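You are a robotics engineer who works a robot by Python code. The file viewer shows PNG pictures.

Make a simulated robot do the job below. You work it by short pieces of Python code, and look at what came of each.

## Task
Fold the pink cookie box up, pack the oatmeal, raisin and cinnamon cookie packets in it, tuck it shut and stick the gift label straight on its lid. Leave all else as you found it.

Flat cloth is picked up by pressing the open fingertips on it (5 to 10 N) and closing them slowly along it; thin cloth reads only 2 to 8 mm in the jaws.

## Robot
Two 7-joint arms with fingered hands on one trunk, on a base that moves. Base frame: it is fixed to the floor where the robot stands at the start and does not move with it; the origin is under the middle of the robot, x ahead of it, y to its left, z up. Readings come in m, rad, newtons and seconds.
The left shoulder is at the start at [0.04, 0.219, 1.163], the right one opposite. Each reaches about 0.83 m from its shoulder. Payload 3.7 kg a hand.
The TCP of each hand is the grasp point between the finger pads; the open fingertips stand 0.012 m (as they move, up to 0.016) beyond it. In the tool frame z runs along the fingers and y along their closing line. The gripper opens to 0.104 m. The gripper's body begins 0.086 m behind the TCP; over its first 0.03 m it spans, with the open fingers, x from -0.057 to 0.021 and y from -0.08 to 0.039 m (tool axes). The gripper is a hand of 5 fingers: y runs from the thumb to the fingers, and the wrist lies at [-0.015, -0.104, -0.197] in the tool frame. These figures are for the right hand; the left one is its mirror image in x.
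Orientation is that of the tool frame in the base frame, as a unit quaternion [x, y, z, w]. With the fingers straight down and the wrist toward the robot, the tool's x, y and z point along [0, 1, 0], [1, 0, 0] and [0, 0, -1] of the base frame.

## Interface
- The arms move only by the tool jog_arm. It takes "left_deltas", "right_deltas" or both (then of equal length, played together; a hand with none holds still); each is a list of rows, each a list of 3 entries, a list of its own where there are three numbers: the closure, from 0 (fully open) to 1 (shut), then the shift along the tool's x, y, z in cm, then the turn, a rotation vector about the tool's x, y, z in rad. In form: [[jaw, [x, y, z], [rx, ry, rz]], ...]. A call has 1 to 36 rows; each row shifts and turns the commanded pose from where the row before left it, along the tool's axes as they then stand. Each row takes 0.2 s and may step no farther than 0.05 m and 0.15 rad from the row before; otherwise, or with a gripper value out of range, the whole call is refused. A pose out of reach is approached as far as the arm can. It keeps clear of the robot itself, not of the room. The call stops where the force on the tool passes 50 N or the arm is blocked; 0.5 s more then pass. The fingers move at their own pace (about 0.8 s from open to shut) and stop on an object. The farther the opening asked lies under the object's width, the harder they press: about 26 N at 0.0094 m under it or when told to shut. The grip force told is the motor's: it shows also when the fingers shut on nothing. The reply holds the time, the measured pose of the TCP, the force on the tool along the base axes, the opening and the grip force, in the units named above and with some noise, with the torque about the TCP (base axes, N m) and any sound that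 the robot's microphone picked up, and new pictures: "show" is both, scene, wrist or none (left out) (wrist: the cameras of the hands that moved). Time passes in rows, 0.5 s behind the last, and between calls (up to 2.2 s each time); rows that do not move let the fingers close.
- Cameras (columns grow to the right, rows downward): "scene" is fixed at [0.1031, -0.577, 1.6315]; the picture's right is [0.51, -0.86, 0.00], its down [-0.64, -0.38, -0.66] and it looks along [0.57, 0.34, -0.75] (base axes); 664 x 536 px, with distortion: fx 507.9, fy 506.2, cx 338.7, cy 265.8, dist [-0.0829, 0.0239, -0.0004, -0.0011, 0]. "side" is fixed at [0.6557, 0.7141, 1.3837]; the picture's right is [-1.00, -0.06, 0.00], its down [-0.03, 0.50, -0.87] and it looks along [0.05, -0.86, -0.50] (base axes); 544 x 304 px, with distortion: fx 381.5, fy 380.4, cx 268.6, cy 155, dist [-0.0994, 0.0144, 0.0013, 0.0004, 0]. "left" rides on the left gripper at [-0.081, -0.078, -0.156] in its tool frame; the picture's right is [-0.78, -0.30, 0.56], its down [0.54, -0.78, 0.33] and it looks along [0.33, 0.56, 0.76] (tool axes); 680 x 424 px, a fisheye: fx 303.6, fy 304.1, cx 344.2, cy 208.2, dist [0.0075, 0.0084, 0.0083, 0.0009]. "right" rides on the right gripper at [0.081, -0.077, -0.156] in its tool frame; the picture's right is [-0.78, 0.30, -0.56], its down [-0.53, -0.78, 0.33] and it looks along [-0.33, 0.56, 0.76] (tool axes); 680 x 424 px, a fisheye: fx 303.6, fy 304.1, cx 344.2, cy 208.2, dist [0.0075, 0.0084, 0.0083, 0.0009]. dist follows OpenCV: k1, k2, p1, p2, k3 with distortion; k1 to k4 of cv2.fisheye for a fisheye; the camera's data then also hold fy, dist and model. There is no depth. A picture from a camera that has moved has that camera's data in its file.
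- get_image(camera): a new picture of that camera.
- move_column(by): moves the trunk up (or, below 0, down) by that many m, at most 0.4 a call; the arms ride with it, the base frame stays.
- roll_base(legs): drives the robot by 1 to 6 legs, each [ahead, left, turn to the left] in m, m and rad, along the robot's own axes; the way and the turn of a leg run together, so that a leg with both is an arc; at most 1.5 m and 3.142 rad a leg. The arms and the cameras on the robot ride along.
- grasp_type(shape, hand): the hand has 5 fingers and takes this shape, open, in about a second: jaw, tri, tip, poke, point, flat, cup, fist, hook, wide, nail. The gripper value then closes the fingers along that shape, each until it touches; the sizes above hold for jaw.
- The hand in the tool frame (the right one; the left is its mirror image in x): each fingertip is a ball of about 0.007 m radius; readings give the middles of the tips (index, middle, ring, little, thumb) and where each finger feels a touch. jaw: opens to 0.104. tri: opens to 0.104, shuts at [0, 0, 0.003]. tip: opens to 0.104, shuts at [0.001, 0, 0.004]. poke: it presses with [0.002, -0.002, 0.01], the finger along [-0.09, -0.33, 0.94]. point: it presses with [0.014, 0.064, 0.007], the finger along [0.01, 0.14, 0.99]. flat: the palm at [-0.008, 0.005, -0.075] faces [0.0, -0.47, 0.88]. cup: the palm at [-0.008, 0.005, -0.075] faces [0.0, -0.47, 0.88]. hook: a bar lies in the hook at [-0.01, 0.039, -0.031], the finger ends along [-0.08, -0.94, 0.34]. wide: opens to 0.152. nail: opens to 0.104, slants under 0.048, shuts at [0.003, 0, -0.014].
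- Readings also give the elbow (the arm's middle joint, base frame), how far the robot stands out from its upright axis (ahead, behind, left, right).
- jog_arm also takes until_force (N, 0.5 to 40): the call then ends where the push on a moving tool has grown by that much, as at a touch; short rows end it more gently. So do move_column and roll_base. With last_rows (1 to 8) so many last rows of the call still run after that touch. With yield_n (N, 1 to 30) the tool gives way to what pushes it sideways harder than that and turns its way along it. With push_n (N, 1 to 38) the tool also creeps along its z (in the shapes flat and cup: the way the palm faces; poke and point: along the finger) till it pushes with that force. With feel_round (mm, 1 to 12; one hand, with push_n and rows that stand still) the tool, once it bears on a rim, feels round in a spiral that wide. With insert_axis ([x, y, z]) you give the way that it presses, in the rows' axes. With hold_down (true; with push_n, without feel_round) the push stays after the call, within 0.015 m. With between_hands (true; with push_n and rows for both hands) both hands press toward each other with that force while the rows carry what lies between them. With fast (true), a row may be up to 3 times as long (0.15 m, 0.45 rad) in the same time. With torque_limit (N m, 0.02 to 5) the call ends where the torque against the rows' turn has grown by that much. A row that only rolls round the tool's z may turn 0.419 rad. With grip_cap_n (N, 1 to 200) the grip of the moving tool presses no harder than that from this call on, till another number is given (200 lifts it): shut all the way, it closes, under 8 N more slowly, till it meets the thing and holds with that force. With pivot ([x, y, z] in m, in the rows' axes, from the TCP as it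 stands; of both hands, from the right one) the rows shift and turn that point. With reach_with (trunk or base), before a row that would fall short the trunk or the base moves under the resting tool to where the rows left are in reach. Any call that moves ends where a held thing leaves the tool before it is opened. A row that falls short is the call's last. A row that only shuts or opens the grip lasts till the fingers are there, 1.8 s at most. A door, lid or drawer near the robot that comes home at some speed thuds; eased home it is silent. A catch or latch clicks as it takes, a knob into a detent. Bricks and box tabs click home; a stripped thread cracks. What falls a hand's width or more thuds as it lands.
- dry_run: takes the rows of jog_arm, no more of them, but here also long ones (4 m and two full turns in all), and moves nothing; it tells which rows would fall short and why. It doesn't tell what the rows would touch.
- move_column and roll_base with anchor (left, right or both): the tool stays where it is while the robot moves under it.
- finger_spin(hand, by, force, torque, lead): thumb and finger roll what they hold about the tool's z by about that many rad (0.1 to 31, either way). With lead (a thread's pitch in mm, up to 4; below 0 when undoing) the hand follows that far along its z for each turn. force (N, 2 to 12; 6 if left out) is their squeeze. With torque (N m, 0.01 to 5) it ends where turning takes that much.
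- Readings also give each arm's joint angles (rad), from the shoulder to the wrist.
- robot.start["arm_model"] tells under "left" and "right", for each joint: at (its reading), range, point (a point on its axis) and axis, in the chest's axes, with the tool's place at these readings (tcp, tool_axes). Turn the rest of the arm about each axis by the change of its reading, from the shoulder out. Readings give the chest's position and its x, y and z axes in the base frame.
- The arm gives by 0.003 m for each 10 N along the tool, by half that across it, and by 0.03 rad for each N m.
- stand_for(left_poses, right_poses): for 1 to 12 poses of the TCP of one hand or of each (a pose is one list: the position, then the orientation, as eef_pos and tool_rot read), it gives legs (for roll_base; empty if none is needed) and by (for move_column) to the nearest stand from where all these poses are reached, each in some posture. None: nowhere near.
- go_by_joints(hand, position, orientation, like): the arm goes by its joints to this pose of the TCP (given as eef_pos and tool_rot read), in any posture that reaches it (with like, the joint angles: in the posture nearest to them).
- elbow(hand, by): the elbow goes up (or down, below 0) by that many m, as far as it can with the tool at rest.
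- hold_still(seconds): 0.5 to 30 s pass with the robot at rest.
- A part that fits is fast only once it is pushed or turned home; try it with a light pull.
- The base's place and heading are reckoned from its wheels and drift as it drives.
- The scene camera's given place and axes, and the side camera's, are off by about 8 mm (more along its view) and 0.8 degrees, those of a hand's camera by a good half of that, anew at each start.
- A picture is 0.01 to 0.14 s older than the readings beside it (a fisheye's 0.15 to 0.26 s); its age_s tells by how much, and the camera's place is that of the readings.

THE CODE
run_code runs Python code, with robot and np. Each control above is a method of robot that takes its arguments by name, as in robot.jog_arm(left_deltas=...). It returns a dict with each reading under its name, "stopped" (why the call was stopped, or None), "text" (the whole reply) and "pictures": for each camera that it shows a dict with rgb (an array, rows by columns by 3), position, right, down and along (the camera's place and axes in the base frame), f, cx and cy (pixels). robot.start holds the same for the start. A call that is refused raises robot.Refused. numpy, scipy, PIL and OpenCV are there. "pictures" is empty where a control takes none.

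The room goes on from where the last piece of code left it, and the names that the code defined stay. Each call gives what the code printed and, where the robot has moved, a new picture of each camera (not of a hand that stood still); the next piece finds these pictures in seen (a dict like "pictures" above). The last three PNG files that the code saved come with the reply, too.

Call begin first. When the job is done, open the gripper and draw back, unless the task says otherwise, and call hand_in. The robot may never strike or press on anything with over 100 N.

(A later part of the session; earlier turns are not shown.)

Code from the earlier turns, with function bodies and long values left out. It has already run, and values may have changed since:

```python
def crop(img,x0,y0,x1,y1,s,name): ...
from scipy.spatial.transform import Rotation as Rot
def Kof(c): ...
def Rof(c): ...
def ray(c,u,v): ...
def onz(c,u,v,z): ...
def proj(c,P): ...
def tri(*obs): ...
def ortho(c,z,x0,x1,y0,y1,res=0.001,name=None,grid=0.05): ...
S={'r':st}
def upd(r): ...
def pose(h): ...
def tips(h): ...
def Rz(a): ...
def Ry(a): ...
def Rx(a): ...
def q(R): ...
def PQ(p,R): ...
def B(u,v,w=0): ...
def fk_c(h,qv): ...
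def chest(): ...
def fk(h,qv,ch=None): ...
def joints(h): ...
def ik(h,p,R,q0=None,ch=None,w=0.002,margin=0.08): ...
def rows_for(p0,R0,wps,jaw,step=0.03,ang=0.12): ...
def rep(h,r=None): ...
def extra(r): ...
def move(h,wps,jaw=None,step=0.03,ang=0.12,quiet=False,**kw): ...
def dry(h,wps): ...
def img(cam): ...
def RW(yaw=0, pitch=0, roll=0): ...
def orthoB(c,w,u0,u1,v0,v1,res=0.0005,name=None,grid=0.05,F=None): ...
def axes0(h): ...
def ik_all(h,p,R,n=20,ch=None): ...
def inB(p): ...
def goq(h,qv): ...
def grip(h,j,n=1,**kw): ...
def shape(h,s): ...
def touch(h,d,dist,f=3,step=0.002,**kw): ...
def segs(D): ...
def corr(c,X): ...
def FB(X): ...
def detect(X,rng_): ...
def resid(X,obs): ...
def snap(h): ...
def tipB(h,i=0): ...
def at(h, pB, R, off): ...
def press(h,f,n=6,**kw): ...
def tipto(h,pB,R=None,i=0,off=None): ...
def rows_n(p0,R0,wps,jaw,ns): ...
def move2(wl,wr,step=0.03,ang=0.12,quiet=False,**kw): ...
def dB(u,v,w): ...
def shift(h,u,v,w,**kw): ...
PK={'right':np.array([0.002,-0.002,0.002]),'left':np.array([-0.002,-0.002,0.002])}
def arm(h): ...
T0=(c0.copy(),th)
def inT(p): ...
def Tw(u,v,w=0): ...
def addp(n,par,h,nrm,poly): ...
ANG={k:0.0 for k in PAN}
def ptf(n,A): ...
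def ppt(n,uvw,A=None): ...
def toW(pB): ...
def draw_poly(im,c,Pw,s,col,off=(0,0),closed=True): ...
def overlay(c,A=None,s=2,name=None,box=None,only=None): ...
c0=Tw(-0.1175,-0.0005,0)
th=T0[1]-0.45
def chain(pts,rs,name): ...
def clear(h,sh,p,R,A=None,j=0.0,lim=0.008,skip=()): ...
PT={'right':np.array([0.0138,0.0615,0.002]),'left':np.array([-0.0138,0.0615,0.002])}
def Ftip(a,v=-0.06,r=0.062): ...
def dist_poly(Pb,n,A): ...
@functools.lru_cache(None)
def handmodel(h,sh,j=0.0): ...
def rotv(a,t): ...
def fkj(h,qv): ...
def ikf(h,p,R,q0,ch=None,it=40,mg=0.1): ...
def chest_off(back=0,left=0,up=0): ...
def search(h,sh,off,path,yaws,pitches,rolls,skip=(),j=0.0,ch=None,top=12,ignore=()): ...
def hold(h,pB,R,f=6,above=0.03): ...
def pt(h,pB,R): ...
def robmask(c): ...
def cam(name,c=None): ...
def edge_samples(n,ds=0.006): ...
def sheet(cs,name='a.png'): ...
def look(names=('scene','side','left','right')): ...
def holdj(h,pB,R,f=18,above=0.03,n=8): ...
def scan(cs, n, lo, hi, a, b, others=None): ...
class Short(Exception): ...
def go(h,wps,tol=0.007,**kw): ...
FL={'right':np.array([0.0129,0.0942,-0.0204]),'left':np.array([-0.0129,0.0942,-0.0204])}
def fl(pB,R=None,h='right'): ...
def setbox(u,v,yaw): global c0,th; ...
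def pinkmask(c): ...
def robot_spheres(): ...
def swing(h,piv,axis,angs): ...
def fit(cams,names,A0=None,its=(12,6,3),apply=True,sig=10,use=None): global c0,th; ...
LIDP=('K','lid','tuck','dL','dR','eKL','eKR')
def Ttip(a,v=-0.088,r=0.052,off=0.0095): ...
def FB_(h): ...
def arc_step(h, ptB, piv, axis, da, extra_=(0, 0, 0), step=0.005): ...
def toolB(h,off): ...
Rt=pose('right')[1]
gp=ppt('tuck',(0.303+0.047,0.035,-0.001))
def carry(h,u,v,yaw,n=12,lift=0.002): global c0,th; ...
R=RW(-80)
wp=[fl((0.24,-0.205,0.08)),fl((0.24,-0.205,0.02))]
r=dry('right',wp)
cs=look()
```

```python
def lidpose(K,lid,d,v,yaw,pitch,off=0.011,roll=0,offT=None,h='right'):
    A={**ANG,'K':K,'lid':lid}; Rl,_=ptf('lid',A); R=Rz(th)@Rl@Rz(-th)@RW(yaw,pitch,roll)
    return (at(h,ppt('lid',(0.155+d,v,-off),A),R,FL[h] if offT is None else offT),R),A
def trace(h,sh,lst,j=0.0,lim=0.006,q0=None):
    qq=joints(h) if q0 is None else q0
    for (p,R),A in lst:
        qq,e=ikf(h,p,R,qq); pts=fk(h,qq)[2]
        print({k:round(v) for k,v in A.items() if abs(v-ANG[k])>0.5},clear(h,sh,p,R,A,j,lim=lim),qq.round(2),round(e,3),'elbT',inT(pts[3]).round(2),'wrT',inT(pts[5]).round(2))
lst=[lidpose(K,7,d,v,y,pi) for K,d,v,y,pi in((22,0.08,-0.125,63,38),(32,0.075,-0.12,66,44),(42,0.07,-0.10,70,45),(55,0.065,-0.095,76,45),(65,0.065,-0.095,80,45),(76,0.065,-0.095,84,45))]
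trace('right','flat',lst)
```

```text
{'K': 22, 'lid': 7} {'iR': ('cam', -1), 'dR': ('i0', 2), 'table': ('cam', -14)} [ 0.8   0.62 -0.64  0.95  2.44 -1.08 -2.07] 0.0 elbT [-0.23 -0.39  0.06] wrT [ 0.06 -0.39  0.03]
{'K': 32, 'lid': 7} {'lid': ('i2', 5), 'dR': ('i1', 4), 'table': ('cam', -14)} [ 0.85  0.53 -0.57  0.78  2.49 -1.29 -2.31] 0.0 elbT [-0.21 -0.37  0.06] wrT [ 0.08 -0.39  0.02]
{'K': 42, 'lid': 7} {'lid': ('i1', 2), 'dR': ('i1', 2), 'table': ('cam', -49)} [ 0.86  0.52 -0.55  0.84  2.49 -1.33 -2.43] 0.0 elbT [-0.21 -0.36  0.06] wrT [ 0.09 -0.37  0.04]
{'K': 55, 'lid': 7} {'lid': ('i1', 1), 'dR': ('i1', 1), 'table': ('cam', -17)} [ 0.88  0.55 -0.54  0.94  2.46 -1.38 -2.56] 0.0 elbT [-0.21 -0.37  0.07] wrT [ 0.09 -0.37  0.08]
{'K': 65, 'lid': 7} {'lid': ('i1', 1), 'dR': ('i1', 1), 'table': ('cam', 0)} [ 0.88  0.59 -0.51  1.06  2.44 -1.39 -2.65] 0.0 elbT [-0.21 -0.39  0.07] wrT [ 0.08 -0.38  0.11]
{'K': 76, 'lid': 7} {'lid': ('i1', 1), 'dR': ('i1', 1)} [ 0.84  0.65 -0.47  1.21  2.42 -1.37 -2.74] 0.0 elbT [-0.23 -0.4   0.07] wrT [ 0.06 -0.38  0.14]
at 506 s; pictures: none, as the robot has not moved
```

```python
lst=[lidpose(K,l,d,v,y,pi,off=o) for K,l,d,v,y,pi,o in((14,4,0.09,-0.125,62,32,0.024),(22,7,0.09,-0.125,64,32,0.02),(32,7,0.09,-0.125,68,32,0.02),(42,7,0.09,-0.125,72,32,0.02),(55,7,0.09,-0.125,76,32,0.02),(65,7,0.09,-0.125,78,32,0.02),(74,7,0.09,-0.125,80,32,0.02))]
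for x in lst: x[1]['dR']=10
trace('right','flat',lst,lim=0.012)
print(clear('left','jaw',*pose('left'),{**ANG,'K':76,'lid':8},lim=0.04))
```

```text
{'K': 14, 'lid': 4, 'dR': 10} {'iR': ('cam', -13), 'table': ('cam', -19)} [ 0.87  0.66 -0.79  0.95  2.35 -0.99 -1.82] 0.0 elbT [-0.22 -0.4   0.07] wrT [ 0.07 -0.38  0.04]
{'K': 22, 'lid': 7, 'dR': 10} {'iR': ('cam', -5), 'dR': ('i0', 9), 'table': ('cam', -13)} [ 0.85  0.66 -0.71  0.99  2.38 -1.01 -1.98] 0.0 elbT [-0.22 -0.4   0.07] wrT [ 0.07 -0.39  0.05]
{'K': 32, 'lid': 7, 'dR': 10} {'iR': ('cam', 10), 'dR': ('i0', 9), 'table': ('cam', -1)} [ 0.87  0.66 -0.66  0.99  2.39 -1.08 -2.13] 0.0 elbT [-0.22 -0.4   0.08] wrT [ 0.07 -0.39  0.07]
{'K': 42, 'lid': 7, 'dR': 10} {'dR': ('i0', 9)} [ 0.88  0.67 -0.62  1.04  2.39 -1.13 -2.26] 0.0 elbT [-0.22 -0.4   0.08] wrT [ 0.07 -0.4   0.1 ]
{'K': 55, 'lid': 7, 'dR': 10} {'dR': ('i0', 9)} [ 0.85  0.72 -0.55  1.16  2.4  -1.14 -2.41] 0.0 elbT [-0.23 -0.42  0.08] wrT [ 0.06 -0.4   0.12]
{'K': 65, 'lid': 7, 'dR': 10} {'dR': ('i0', 9)} [ 0.79  0.76 -0.47  1.28  2.42 -1.13 -2.52] 0.0 elbT [-0.25 -0.43  0.08] wrT [ 0.04 -0.41  0.14]
{'K': 74, 'lid': 7, 'dR': 10} {'dR': ('i0', 9)} [ 0.73  0.79 -0.4   1.39  2.44 -1.12 -2.63] 0.0 elbT [-0.26 -0.44  0.07] wrT [ 0.02 -0.41  0.15]
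{'floor': ('t2', -2), 'K': ('l2', 20), 'lid': ('palm0', 35), 'tuck': ('wrist0', 30), 'oL': ('t2', 25), 'table': ('t2', 0)}
at 506 s; pictures: none, as the robot has not moved
```

```python
def swingpose(p,R,piv,axis,a):
    Q=Rot.from_rotvec(dB(*axis)*np.radians(a)).as_matrix(); pv=B(*piv); return (pv+Q@(p-pv),Q@R)
def kpose(a):
    y=min(78,63+a*0.3); return swingpose(*fl((0.243,-0.125,0.020),RW(y,32,0)),(0.077,0,0),(0,-1,0),a)
trace('right','flat',[(kpose(a),{**ANG,'K':a+7,'lid':7,'dR':10}) for a in(0,15,30,45,60,68)],lim=0.014)
Rf=RW(62,32,0)
go('right',[fl((0.24,-0.205,0.08)),fl((0.24,-0.205,0.021))],step=0.02)
go('right',[kpose(0)],step=0.008); print(tipB('right'),S['r'].get('right_touch'))
for a0,a1 in((4,24),(28,48),(52,68)):
    go('right',[kpose(a) for a in np.arange(a0,a1+1,4)],step=0.012)
    cs=look(); print(a1,(Rz(th).T@S['r']['right_mean force']).round(1),S['r'].get('right_touch'));fit(cs[:2],['K','lid'],A0={**ANG,'K':a1+5,'lid':7},sig=8)
    if np.linalg.norm(S['r']['right_mean force'])>7: break
arm('right');sheet(cs)
```

```text
{'K': 7, 'lid': 7, 'dR': 10} {'lid': ('i2', 10), 'dR': ('t2', -5), 'table': ('wrist1', 9)} [ 0.98  0.69 -0.94  0.95  2.29 -1.07 -1.46] 0.0 elbT [-0.21 -0.41  0.1 ] wrT [ 0.08 -0.39  0.06]
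{'K': 22, 'lid': 7, 'dR': 10} {'lid': ('i2', 10), 'dR': ('t2', -3)} [ 0.98  0.7  -0.85  0.97  2.32 -1.1  -1.7 ] 0.0 elbT [-0.21 -0.41  0.1 ] wrT [ 0.08 -0.39  0.09]
{'K': 37, 'lid': 7, 'dR': 10} {'lid': ('i2', 10), 'dR': ('t2', -2)} [ 0.96  0.73 -0.76  1.06  2.35 -1.12 -1.91] 0.0 elbT [-0.22 -0.42  0.1 ] wrT [ 0.07 -0.4   0.11]
{'K': 52, 'lid': 7, 'dR': 10} {'lid': ('i2', 9), 'dR': ('t2', -1)} [ 0.92  0.78 -0.68  1.18  2.38 -1.13 -2.1 ] 0.0 elbT [-0.23 -0.43  0.1 ] wrT [ 0.06 -0.4   0.14]
{'K': 67, 'lid': 7, 'dR': 10} {'lid': ('i2', 9), 'dR': ('t2', 0)} [ 0.8   0.85 -0.55  1.37  2.43 -1.07 -2.29] 0.0 elbT [-0.26 -0.45  0.09] wrT [ 0.02 -0.41  0.15]
{'K': 75, 'lid': 7, 'dR': 10} {'lid': ('i2', 9), 'dR': ('t2', 0)} [ 0.71  0.88 -0.47  1.47  2.48 -1.04 -2.42] 0.0 elbT [-0.28 -0.46  0.08] wrT [ 0.   -0.41  0.15]
[ 0.2422 -0.1225  0.0261] None
24 [ 0.6 -0.3 -0.3] [None, [-0.008, 0.078, -0.0562], None, None, None]
fit K=28.4(0.4) lid=9.6(0.6) n 441 med 0.38
box in table frame [-0.1078 -0.0317  0.    ] 5.99
48 [ 1.3 -0.4 -0.6] [None, [-0.0088, 0.078, -0.0574], None, None, None]
fit K=51.9(0.6) lid=11.7(0.9) n 447 med 0.5
box in table frame [-0.1078 -0.0317  0.    ] 5.99
68 [ 0.6 -0.4 -0.4] [None, [-0.0077, 0.1014, -0.0401], None, None, None]
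fit K=75.2(0.6) lid=6.0(0.9) n 401 med 0.37
box in table frame [-0.1078 -0.0317  0.    ] 5.99
right q [ 0.689  0.871 -0.428  1.487  2.449 -1.047 -2.389] elbowB [-0.217 -0.401  0.079] wristB [ 0.067 -0.387  0.154]
at 527 s; pictures: scene, right, side, a.png
```

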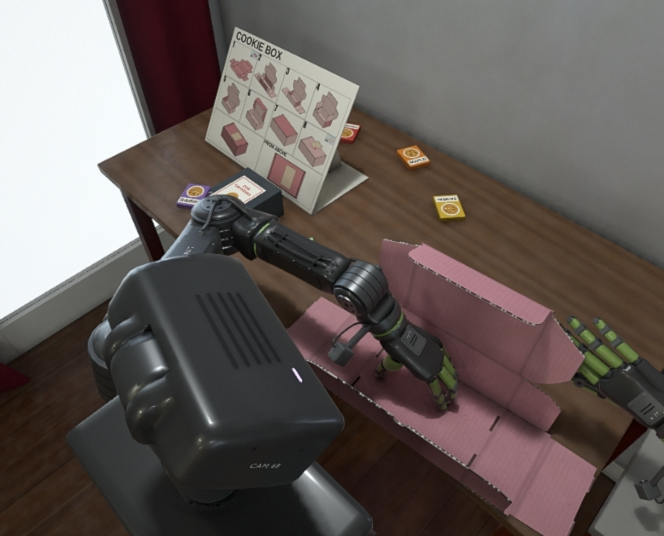

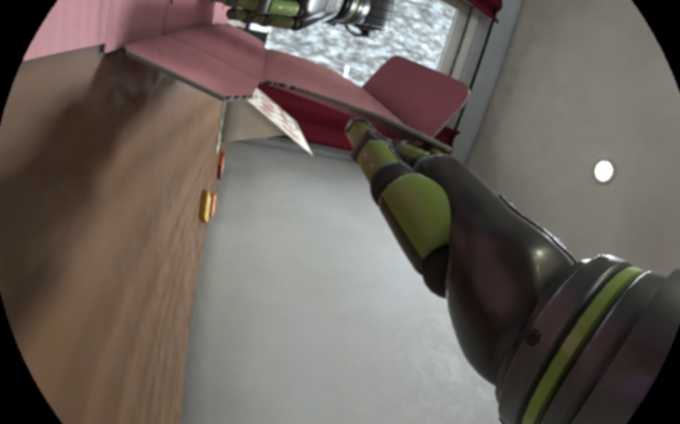

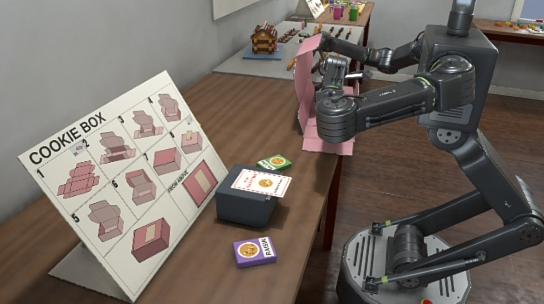

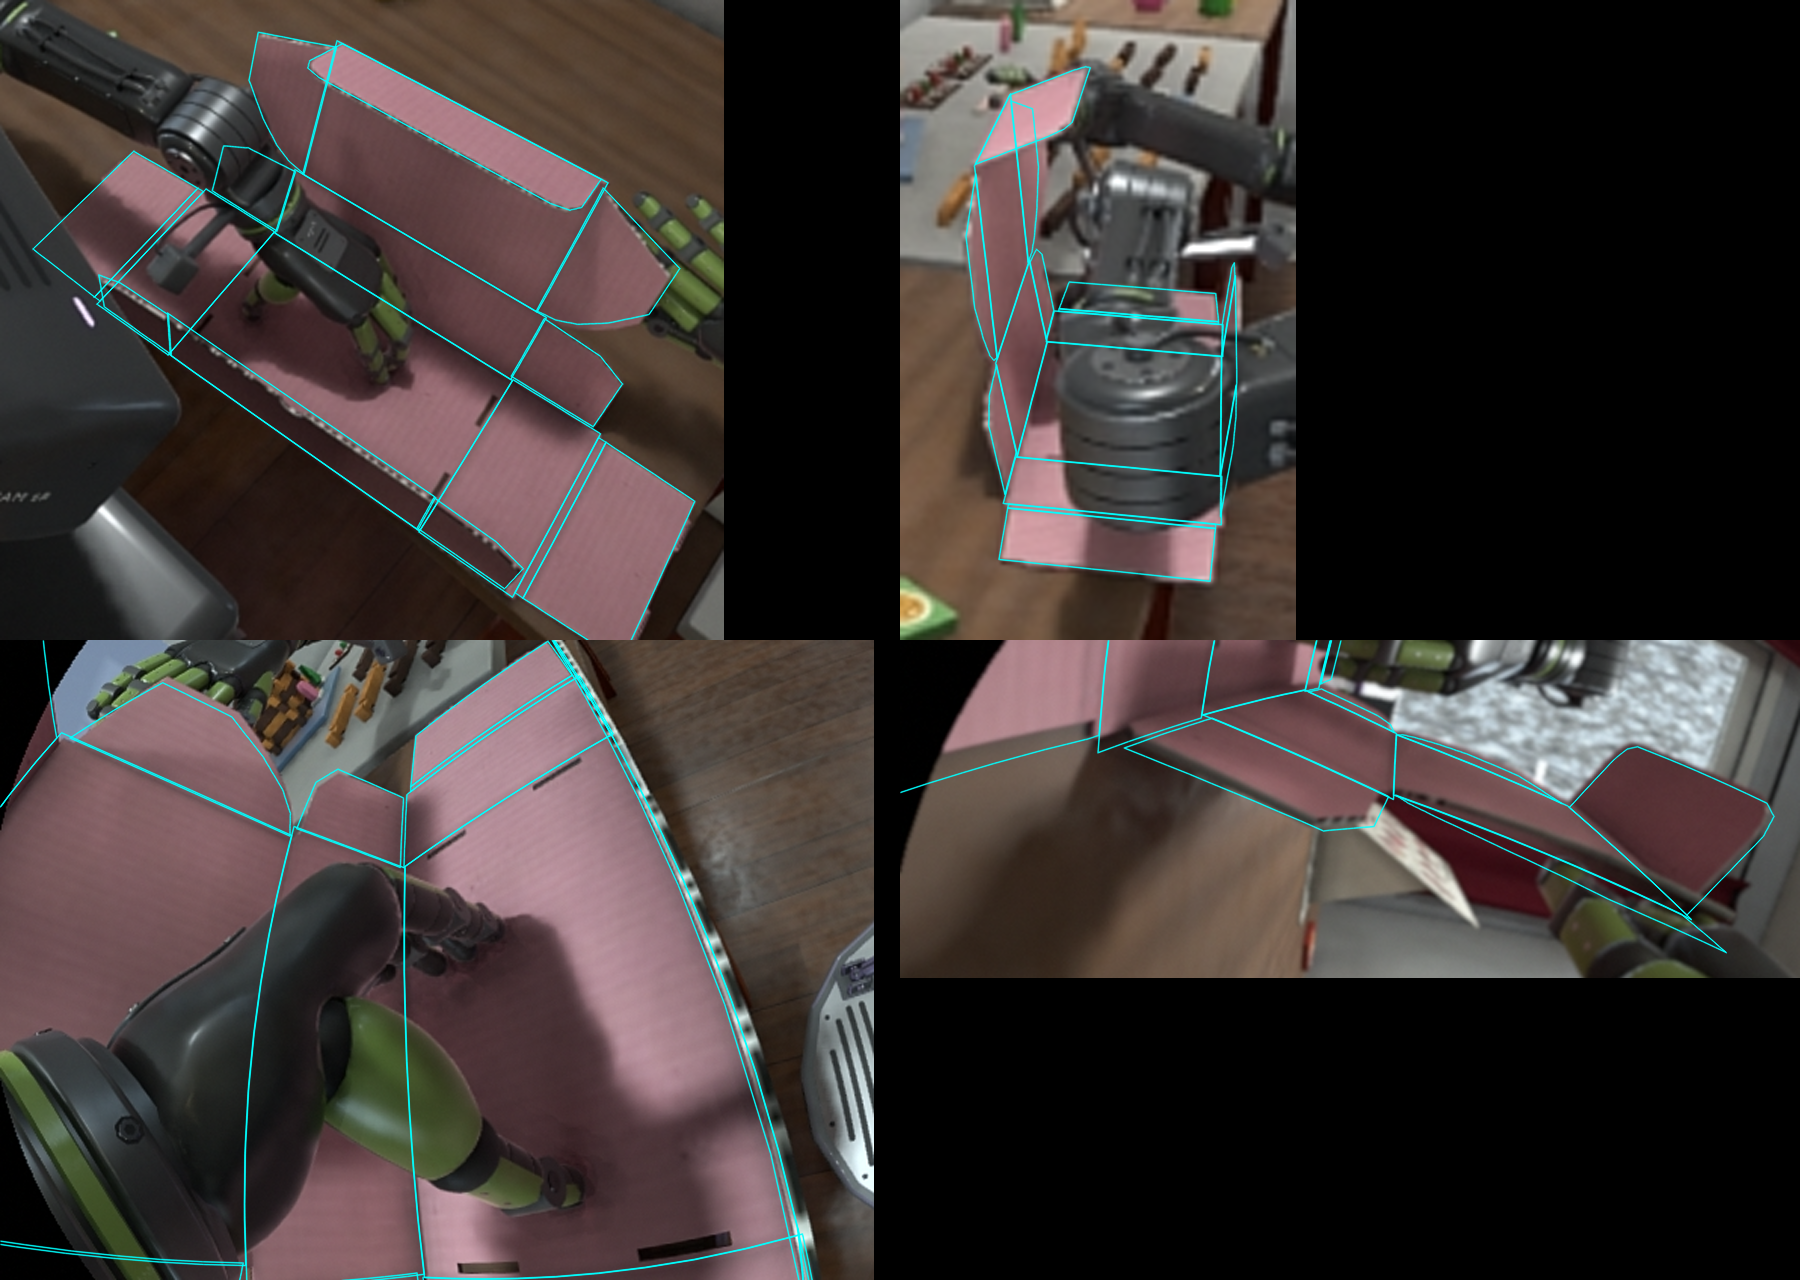

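```python
go('right',[kpose(a) for a in np.arange(64,33,-5)],step=0.015)
cs=look(); print(S['r'].get('right_touch')); fit(cs[:2],['K','lid'],A0={**ANG,'K':47,'lid':2},sig=8); fit([cs[0],cs[2]],['dR'],A0={**ANG,'dR':12});sheet(cs)
def kpose2(a,d=0.0):
    return swingpose(*fl((0.228+d,-0.115,0.016),RW(80,32,0)),(0.077,0,0),(0,-1,0),a)
trace('right','flat',[(kpose2(a),{**ANG,'K':a+6,'lid':6,'dR':12}) for a in(40,60,80,100,110,118)],lim=0.012,q0=[1.3,0.8,-1.3,1.2,2.2,-1.0,-1.6])
for yaw,pB in((-10,(0.005,0.245,0)),(-25,(0.005,0.24,0)),(0,(0.005,0.25,0))):
    R=RW(yaw); p=at('left',pB,R,(0,0,0.01)); print(yaw,clear('left','jaw',p,R,{**ANG,'K':124,'lid':8},j=0.2,lim=0.03)); x,e=ikf('left',p,R,joints('left'));print(x,e,inT(fk('left',x)[2][3]))
```

```text
None
fit K=44.0(0.5) lid=3.9(0.7) n 450 med 0.45
box in table frame [-0.1078 -0.0317  0.    ] 5.99
fit dR=12.4(4.9) n 469 med 0.49
box in table frame [-0.1078 -0.0317  0.    ] 5.99
{'K': 46, 'lid': 6} {'lid': ('i2', 1), 'dR': ('i0', -4)} [ 1.09  0.81 -1.    1.1   2.56 -1.12 -2.15] 0.0 elbT [-0.22 -0.43  0.13] wrT [ 0.07 -0.39  0.13]
{'K': 66, 'lid': 6} {'lid': ('i2', 1), 'dR': ('i0', -4)} [ 0.93  0.94 -0.84  1.38  2.64 -1.   -2.44] 0.0 elbT [-0.26 -0.46  0.12] wrT [ 0.02 -0.4   0.15]
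{'K': 86, 'lid': 6} {'lid': ('i2', 1), 'dR': ('i0', -4)} [ 0.69  1.04 -0.63  1.6   2.76 -0.94 -2.81] 0.0 elbT [-0.31 -0.48  0.11] wrT [-0.03 -0.4   0.14]
{'K': 106, 'lid': 6} {'lid': ('i2', 1), 'dR': ('i0', -4)} [ 0.29  0.78 -0.02  1.76  2.47 -1.12 -2.9 ] 0.0 elbT [-0.35 -0.44  0.02] wrT [-0.07 -0.41  0.12]
{'K': 116, 'lid': 6} {'lid': ('i2', 1), 'dR': ('i0', -4)} [ 0.22  0.52  0.24  1.81  2.27 -1.34 -2.9 ] 0.0 elbT [-0.35 -0.38 -0.03] wrT [-0.09 -0.41  0.1 ]
{'K': 124, 'lid': 6} {'lid': ('i2', 1), 'dR': ('i0', -4)} [ 0.26  0.27  0.45  1.83  2.13 -1.6  -2.9 ] 0.0 elbT [-0.34 -0.31 -0.06] wrT [-0.11 -0.41  0.09]
-10 {'eKL': ('i1', 29), 'oL': ('i2', 24), 'sL': ('i2', 18), 'iL': ('i2', 0), 'dL': ('cam', 23), 'table': ('i2', 2)}
[ 1.2564  1.1662 -1.2753  2.4133  1.0376 -1.4311  1.1495] 0.03780616268894978 [-0.2958  0.5076  0.1887]
-25 {'eKL': ('i0', 12), 'oL': ('i2', 9), 'sL': ('i2', 4), 'iL': ('i2', 0), 'table': ('i2', 2)}
[ 1.2508  1.2704 -1.2933  2.4133  1.1183 -1.1928  0.8397] 0.028925571209137215 [-0.3248  0.5208  0.197 ]
0 {'iL': ('i2', 0), 'dL': ('cam', 8), 'table': ('i2', 2)}
[ 1.2594  1.0883 -1.2716  2.4133  0.9957 -1.6088  1.3528] 0.04016493862498606 [-0.275   0.4957  0.1826]
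at 533 s; pictures: scene, right, side, a.png
```

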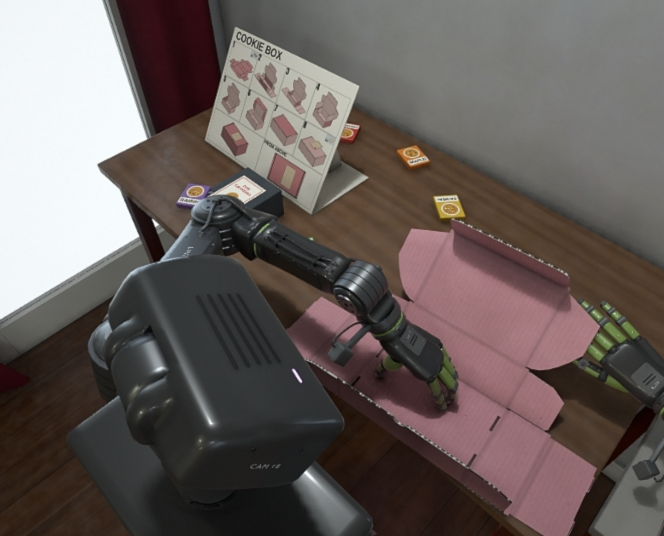

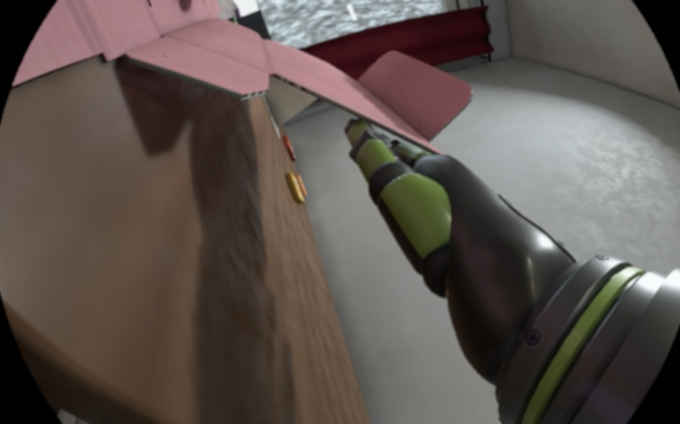

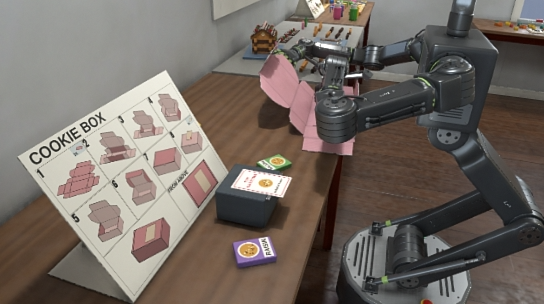

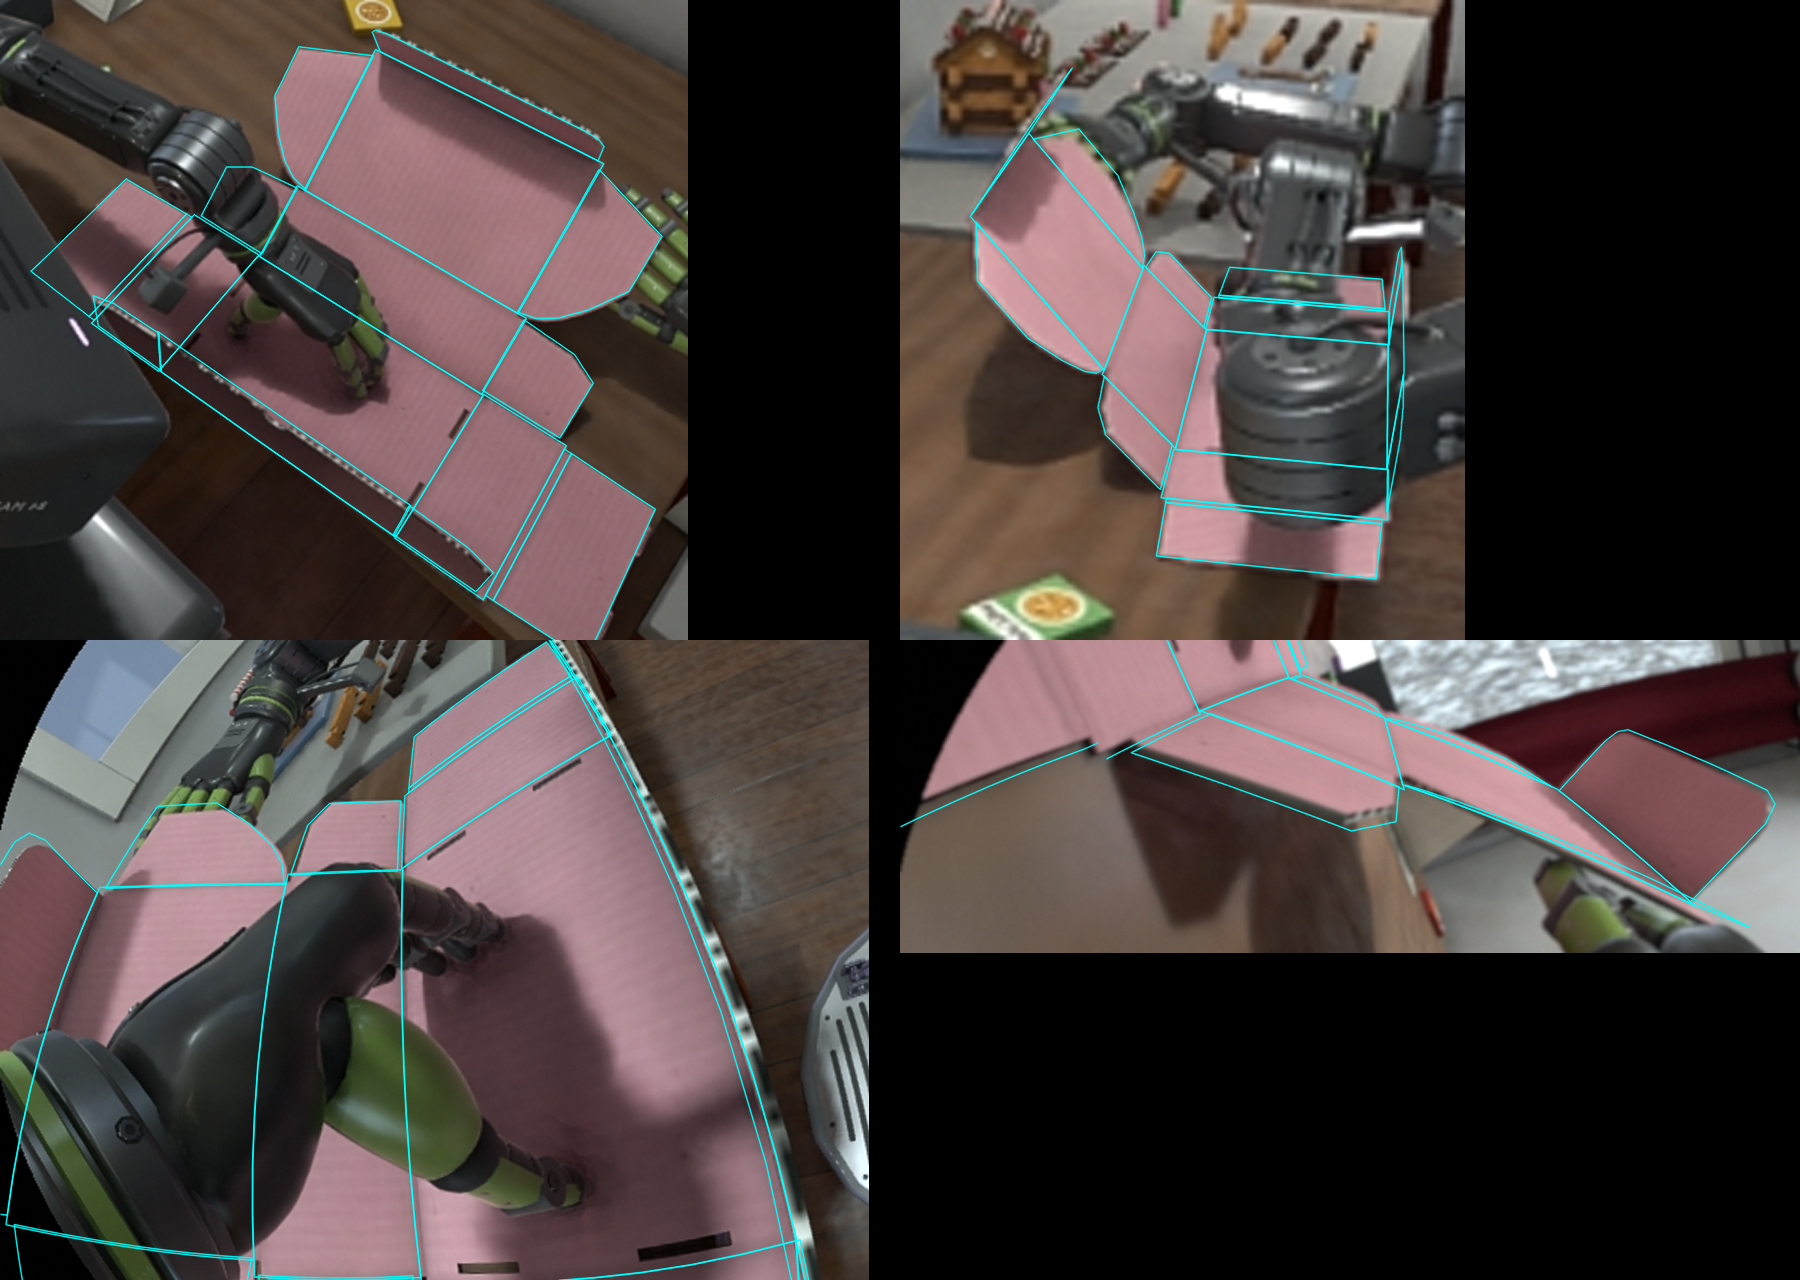

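```python
ANG['F']=85
A1={**ANG,'K':124,'lid':9,'dR':15}
res=[]
for pB in((-0.03,0.09),(-0.03,0.14),(-0.02,0.17),(-0.01,0.19),(0.0,0.22),(0,0.24)):
    for y in(-60,-75,-90):
        for pi in(0,15,28):
            for ro in(-15,0,15):
                R=RW(y,pi,ro); p=at('left',pB+(0.007,),R,PK['left'])
                w=min([(d,k+':'+n) for A in(A1,{**A1,'K':105}) for k,(n,d) in clear('left','poke',p,R,A,lim=0.04,skip=('i2','i1')).items()]+[(40,'')])
                res.append((pB,w,y,pi,ro))
for pB in sorted(set(r[0] for r in res),key=lambda a:a[1]):
    n=0
    for _,w,y,pi,ro in sorted([r for r in res if r[0]==pB],key=lambda r:-r[1][0]):
        R=RW(y,pi,ro);x,e=ikf('left',at('left',pB+(0.007,),R,PK['left']),R,joints('left'))
        if e<0.001:
            print(pB,w,(y,pi,ro),x.round(2),inT(fk('left',x)[2][3]).round(2));n+=1
            if n==2: break
```

```text
(-0.03, 0.09) (-9, 'dL:palm0') (-60, 28, -15) [ 0.91  1.16 -1.31  2.4   1.04 -0.37  0.37] [-0.32  0.51  0.14]
(-0.03, 0.09) (-14, 'dL:palm0') (-75, 28, -15) [ 0.98  1.1  -1.29  2.23  1.9  -0.49 -0.51] [-0.3   0.5   0.14]
(-0.03, 0.14) (-1, 'dL:palm0') (-60, 28, -15) [ 0.96  1.36 -1.37  2.39  1.61 -0.26 -0.2 ] [-0.36  0.53  0.18]
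(-0.03, 0.14) (-5, 'dL:palm0') (-75, 28, 0) [ 1.02  1.34 -1.4   2.41  1.58 -0.31 -0.4 ] [-0.35  0.53  0.18]
(-0.02, 0.17) (2, 'table:i2') (-60, 28, -15) [ 0.91  1.44 -1.31  2.34  2.08 -0.3  -0.68] [-0.38  0.54  0.19]
(-0.02, 0.17) (2, 'table:i2') (-75, 28, 0) [ 0.99  1.43 -1.36  2.36  2.   -0.34 -0.83] [-0.38  0.53  0.2 ]
(-0.01, 0.19) (2, 'eKL:r0') (-60, 15, -15) [ 1.07  1.39 -1.3   2.3   1.79 -0.59 -0.24] [-0.36  0.53  0.2 ]
(-0.01, 0.19) (2, 'table:i2') (-60, 28, -15) [ 0.9   1.48 -1.29  2.28  2.31 -0.35 -0.9 ] [-0.39  0.54  0.2 ]
(0.0, 0.22) (2, 'table:i2') (-60, 0, -15) [ 1.22  1.31 -1.31  2.21  1.75 -0.93 -0.07] [-0.34  0.52  0.2 ]
(0.0, 0.22) (2, 'table:i2') (-60, 0, 0) [ 1.28  1.32 -1.36  2.39  1.39 -0.94  0.15] [-0.34  0.53  0.2 ]
(0, 0.24) (2, 'table:i2') (-60, 0, -15) [ 1.22  1.36 -1.31  2.19  1.82 -0.94 -0.16] [-0.35  0.53  0.2 ]
(0, 0.24) (2, 'table:i2') (-60, 0, 0) [ 1.27  1.39 -1.35  2.38  1.45 -0.91  0.05] [-0.36  0.53  0.21]
at 533 s; pictures: none, as the robot has not moved
```

```python
shift('left',0,0,0.02,step=0.004,quiet=True); shift('left',0,0.02,0.09,quiet=True)
R=RW(-65,0,-8)
print(clear('left','jaw',at('left',(0.0,0.228,0),R,(0,0,0.01)),R,A1,j=0.55,lim=0.03))
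go('left',[(at('left',(-0.01,0.228,0.10),R,(0,0,0.01)),R,0.55)])
holdj('left',(0.0,0.228),R,22);arm('left')
for a0,a1 in((40,65),(70,84)):
    go('right',[kpose2(a) for a in np.linspace(a0,a1,6)],step=0.012)
    cs=look(); print(a1,(Rz(th).T@S['r']['right_mean force']).round(1),S['r'].get('right_touch'));fit(cs[:2],['u','v','yaw','K','lid'],A0={**ANG,'K':a1+5,'lid':7},sig=6)
arm('right');sheet(cs)
```

```text
{'eKL': ('m0', 4), 'oL': ('i2', 1), 'sL': ('m2', -1), 'iL': ('m2', -1), 'table': ('m2', 0)}
hold left [0.0034 0.2257 0.0088] [0.0, 2.7, 22.4] [None, [0.0145, 0.0268, 0.0114], None, None, [0.0067, -0.035, 0.0109]]
[[-0.0065, 0.0304, 0.0037], [0.0107, 0.0287, 0.0027], [0.0267, 0.0308, 0.0005], [0.0428, 0.033, -0.0123], [0.0001, -0.0321, 0.0036]]
left q [ 1.218  1.34  -1.281  2.265  1.688 -0.941 -0.145] elbowB [-0.18   0.582  0.203] wristB [-0.008  0.344  0.204]
65 [ 0.7  0.3 -0.4] [None, [-0.0081, 0.0805, -0.0612], None, None, None]
fit u=-2.9(0.2) v=-0.3(0.3) yaw=-1.2(0.1) K=74.1(0.6) lid=2.1(0.8) n 441 med 0.37
box in table frame [-0.1107 -0.0323  0.    ] 4.75
84 [ 1.   0.3 -0. ] [None, [-0.0083, 0.0787, -0.0588], None, None, None]
fit u=-3.8(0.2) v=-1.1(0.3) yaw=-1.1(0.1) K=92.0(0.6) lid=2.0(0.9) n 370 med 0.42
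box in table frame [-0.1144 -0.0337  0.    ] 3.61
right q [ 0.429  0.827 -0.155  1.688  2.391 -1.052 -2.594] elbowB [-0.235 -0.401  0.041] wristB [ 0.04  -0.376  0.141]
at 555 s; pictures: scene, right, left, side, a.png
```

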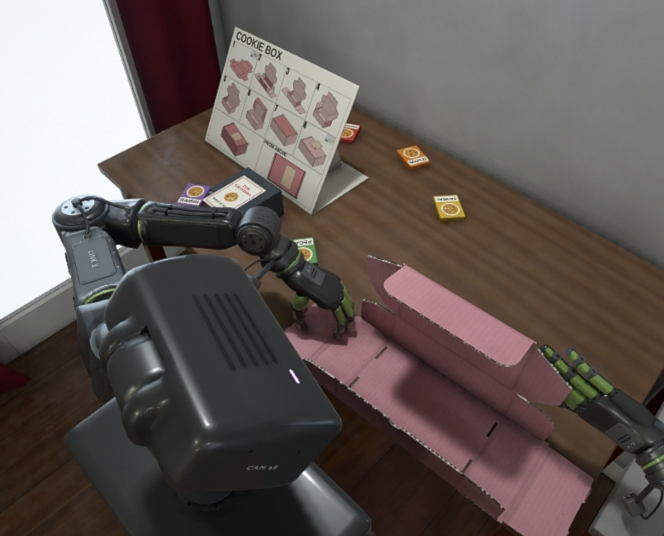

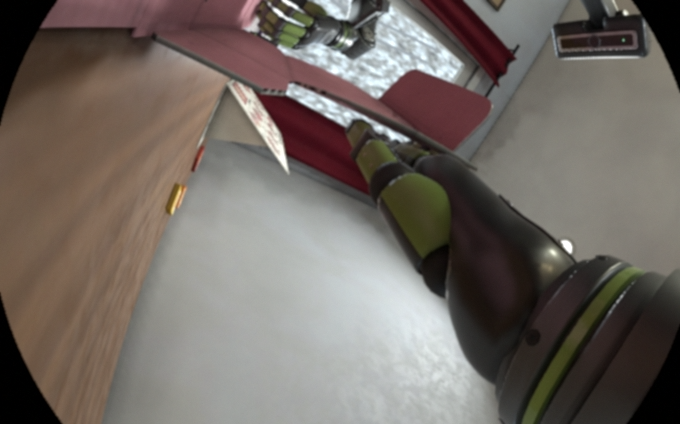

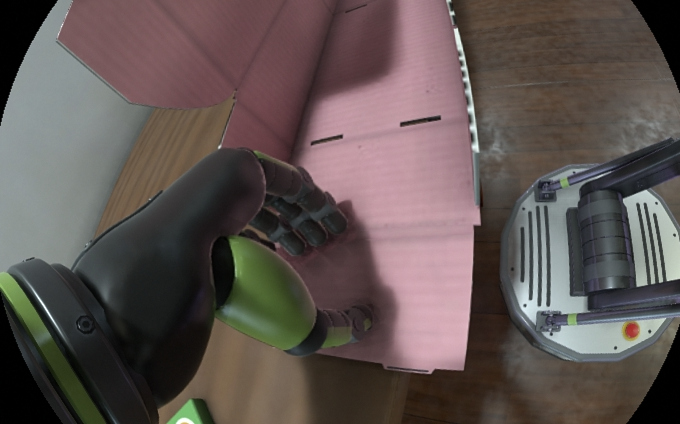

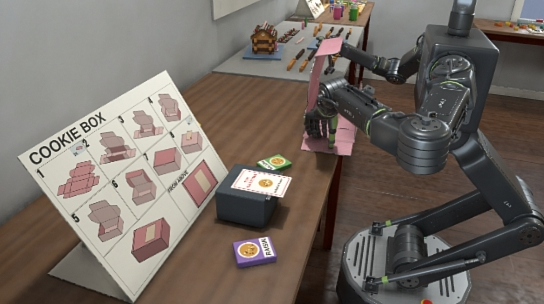

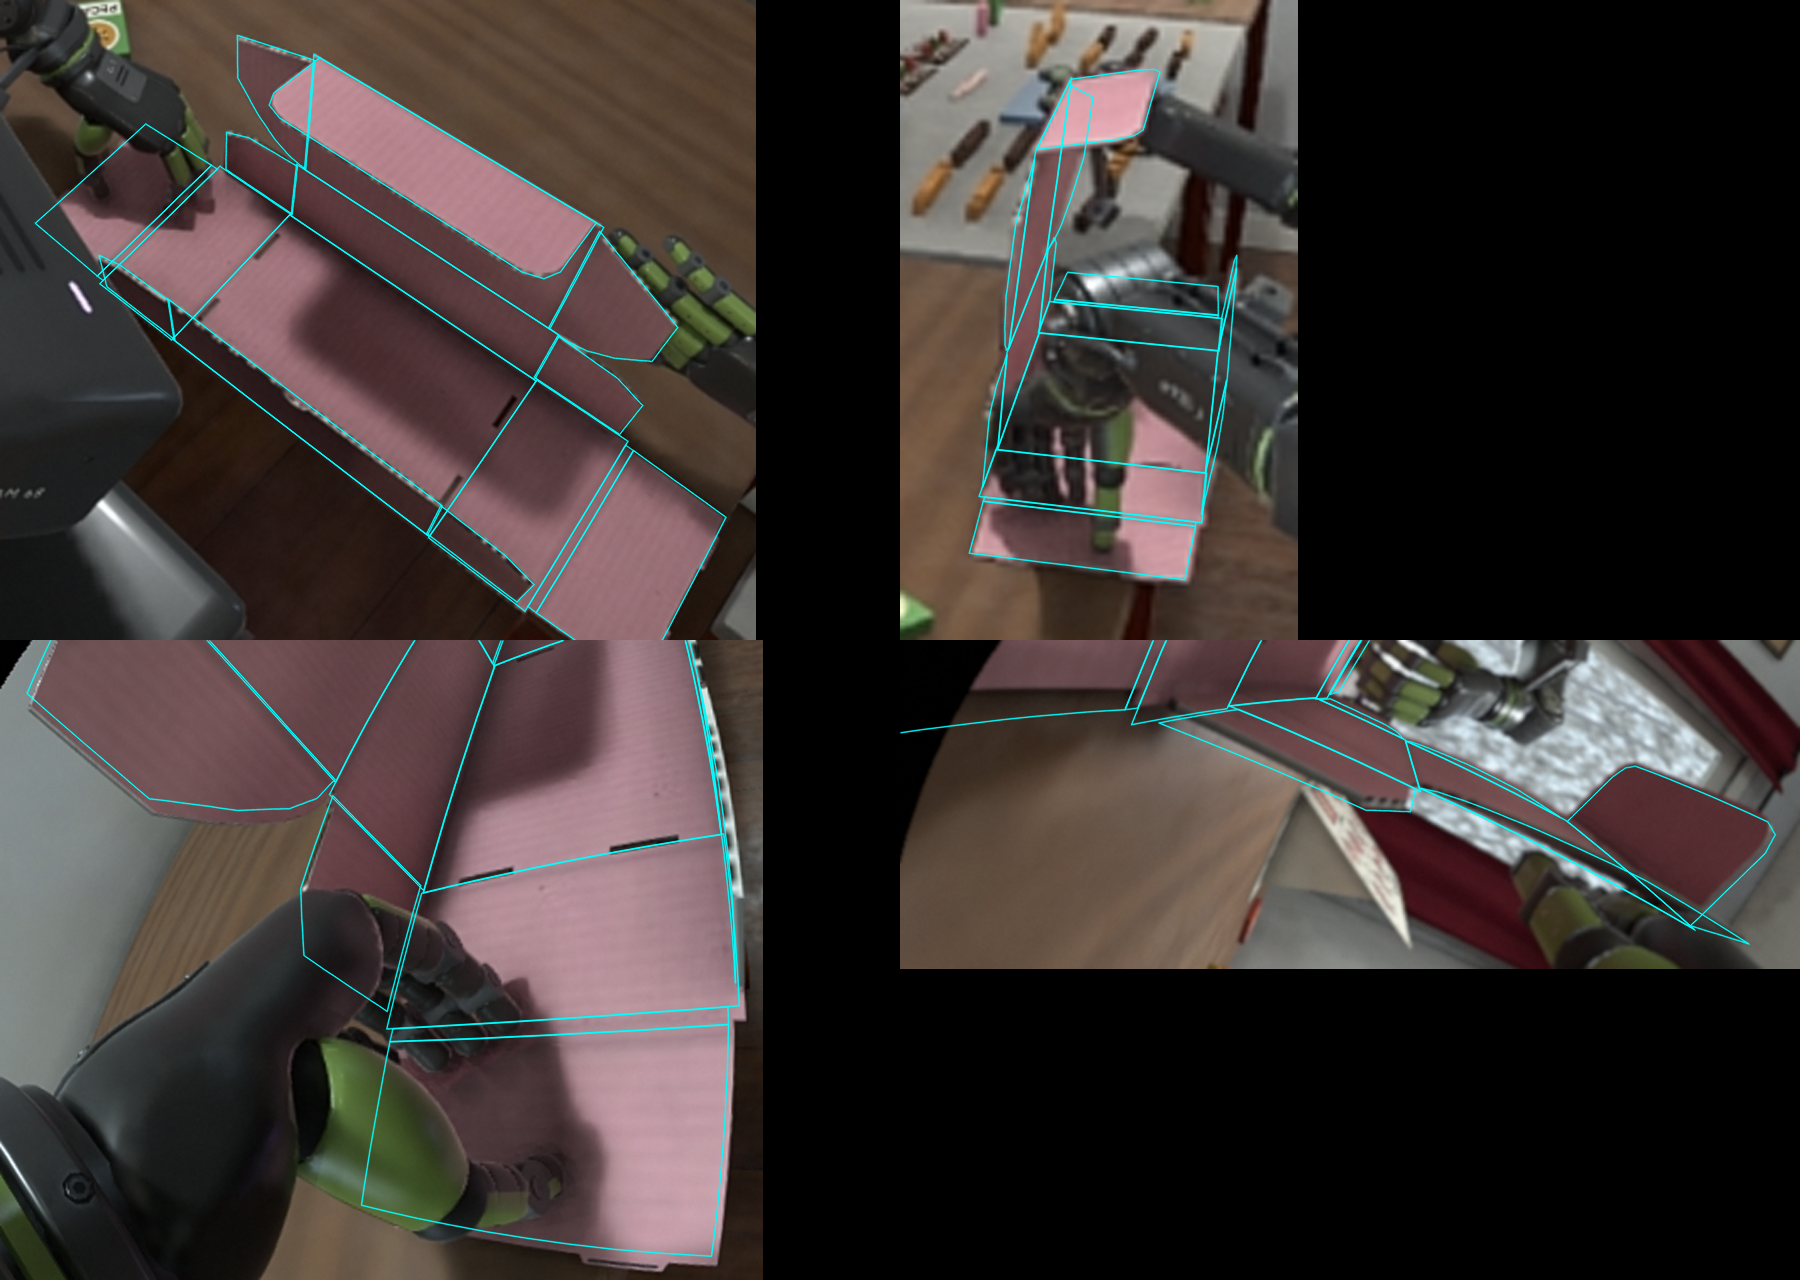

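```python
go('right',[kpose2(a) for a in np.linspace(79,48,6)],step=0.015)
cs=look(); print(S['r'].get('right_touch')); fit(cs[:2],['u','v','yaw','K','lid'],A0={**ANG,'K':60,'lid':2},sig=6); sheet(cs)
def Ltip(K,lid,d=0.122,v=0.0,off=0.0095): A={**ANG,'K':K,'lid':lid}; return ppt('lid',(0.155+d,v,-off),A),A
path=[Ltip(K,l) for K,l in((60,2),(75,6),(92,9),(108,9),(124,9))]
search('right','point',PT['right'],path,(70,85,100,115),(-10,5,20,35),(-40,-20,0,20),skip=('i2',))
```

```text
[None, [-0.0078, 0.0776, -0.0592], None, None, None]
fit u=-0.5(0.2) v=0.5(0.3) yaw=-0.1(0.1) K=60.3(0.7) lid=3.2(1.0) n 479 med 0.53
box in table frame [-0.115  -0.0332  0.    ] 3.55
-4 lid:t1 (85, 35, 20) [ 0.84  0.92 -0.7   1.98  2.35 -1.2  -0.72]
-6 lid:t0 (85, 20, 20) [ 1.07  0.89 -0.79  1.98  2.22 -1.33 -0.45]
-6 lid:i0 (100, 35, 0) [ 0.88  0.91 -0.68  1.99  2.3  -1.2  -0.93]
-7 tuck:t1 (85, -10, 20) [ 1.92  0.77 -1.58  1.88  2.35 -1.39 -0.28]
-8 lid:i0 (100, 20, 0) [ 1.12  0.88 -0.78  2.01  2.16 -1.33 -0.71]
-8 lid:i1 (115, 5, -20) [ 1.31  0.83 -0.84  2.07  2.02 -1.39 -0.89]
-9 lid:i1 (85, -10, 0) [ 1.53  0.71 -0.94  2.09  1.91 -1.64 -0.08]
-9 lid:t1 (85, 5, 20) [ 1.28  0.8  -0.87  1.94  2.13 -1.52 -0.22]
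-9 lid:i1 (100, -10, 0) [ 1.52  0.64 -0.95  1.96  1.97 -1.69 -0.37]
-9 lid:t1 (100, 5, 0) [ 1.34  0.78 -0.87  2.    2.05 -1.5  -0.52]
-9 tuck:t2 (115, -10, -20) [ 1.51  0.72 -0.92  2.09  1.91 -1.55 -0.76]
-9 tuck:i0 (115, 20, -20) [ 1.08  0.9  -0.74  2.05  2.15 -1.26 -1.05]
at 558 s; pictures: scene, right, side, a.png
```

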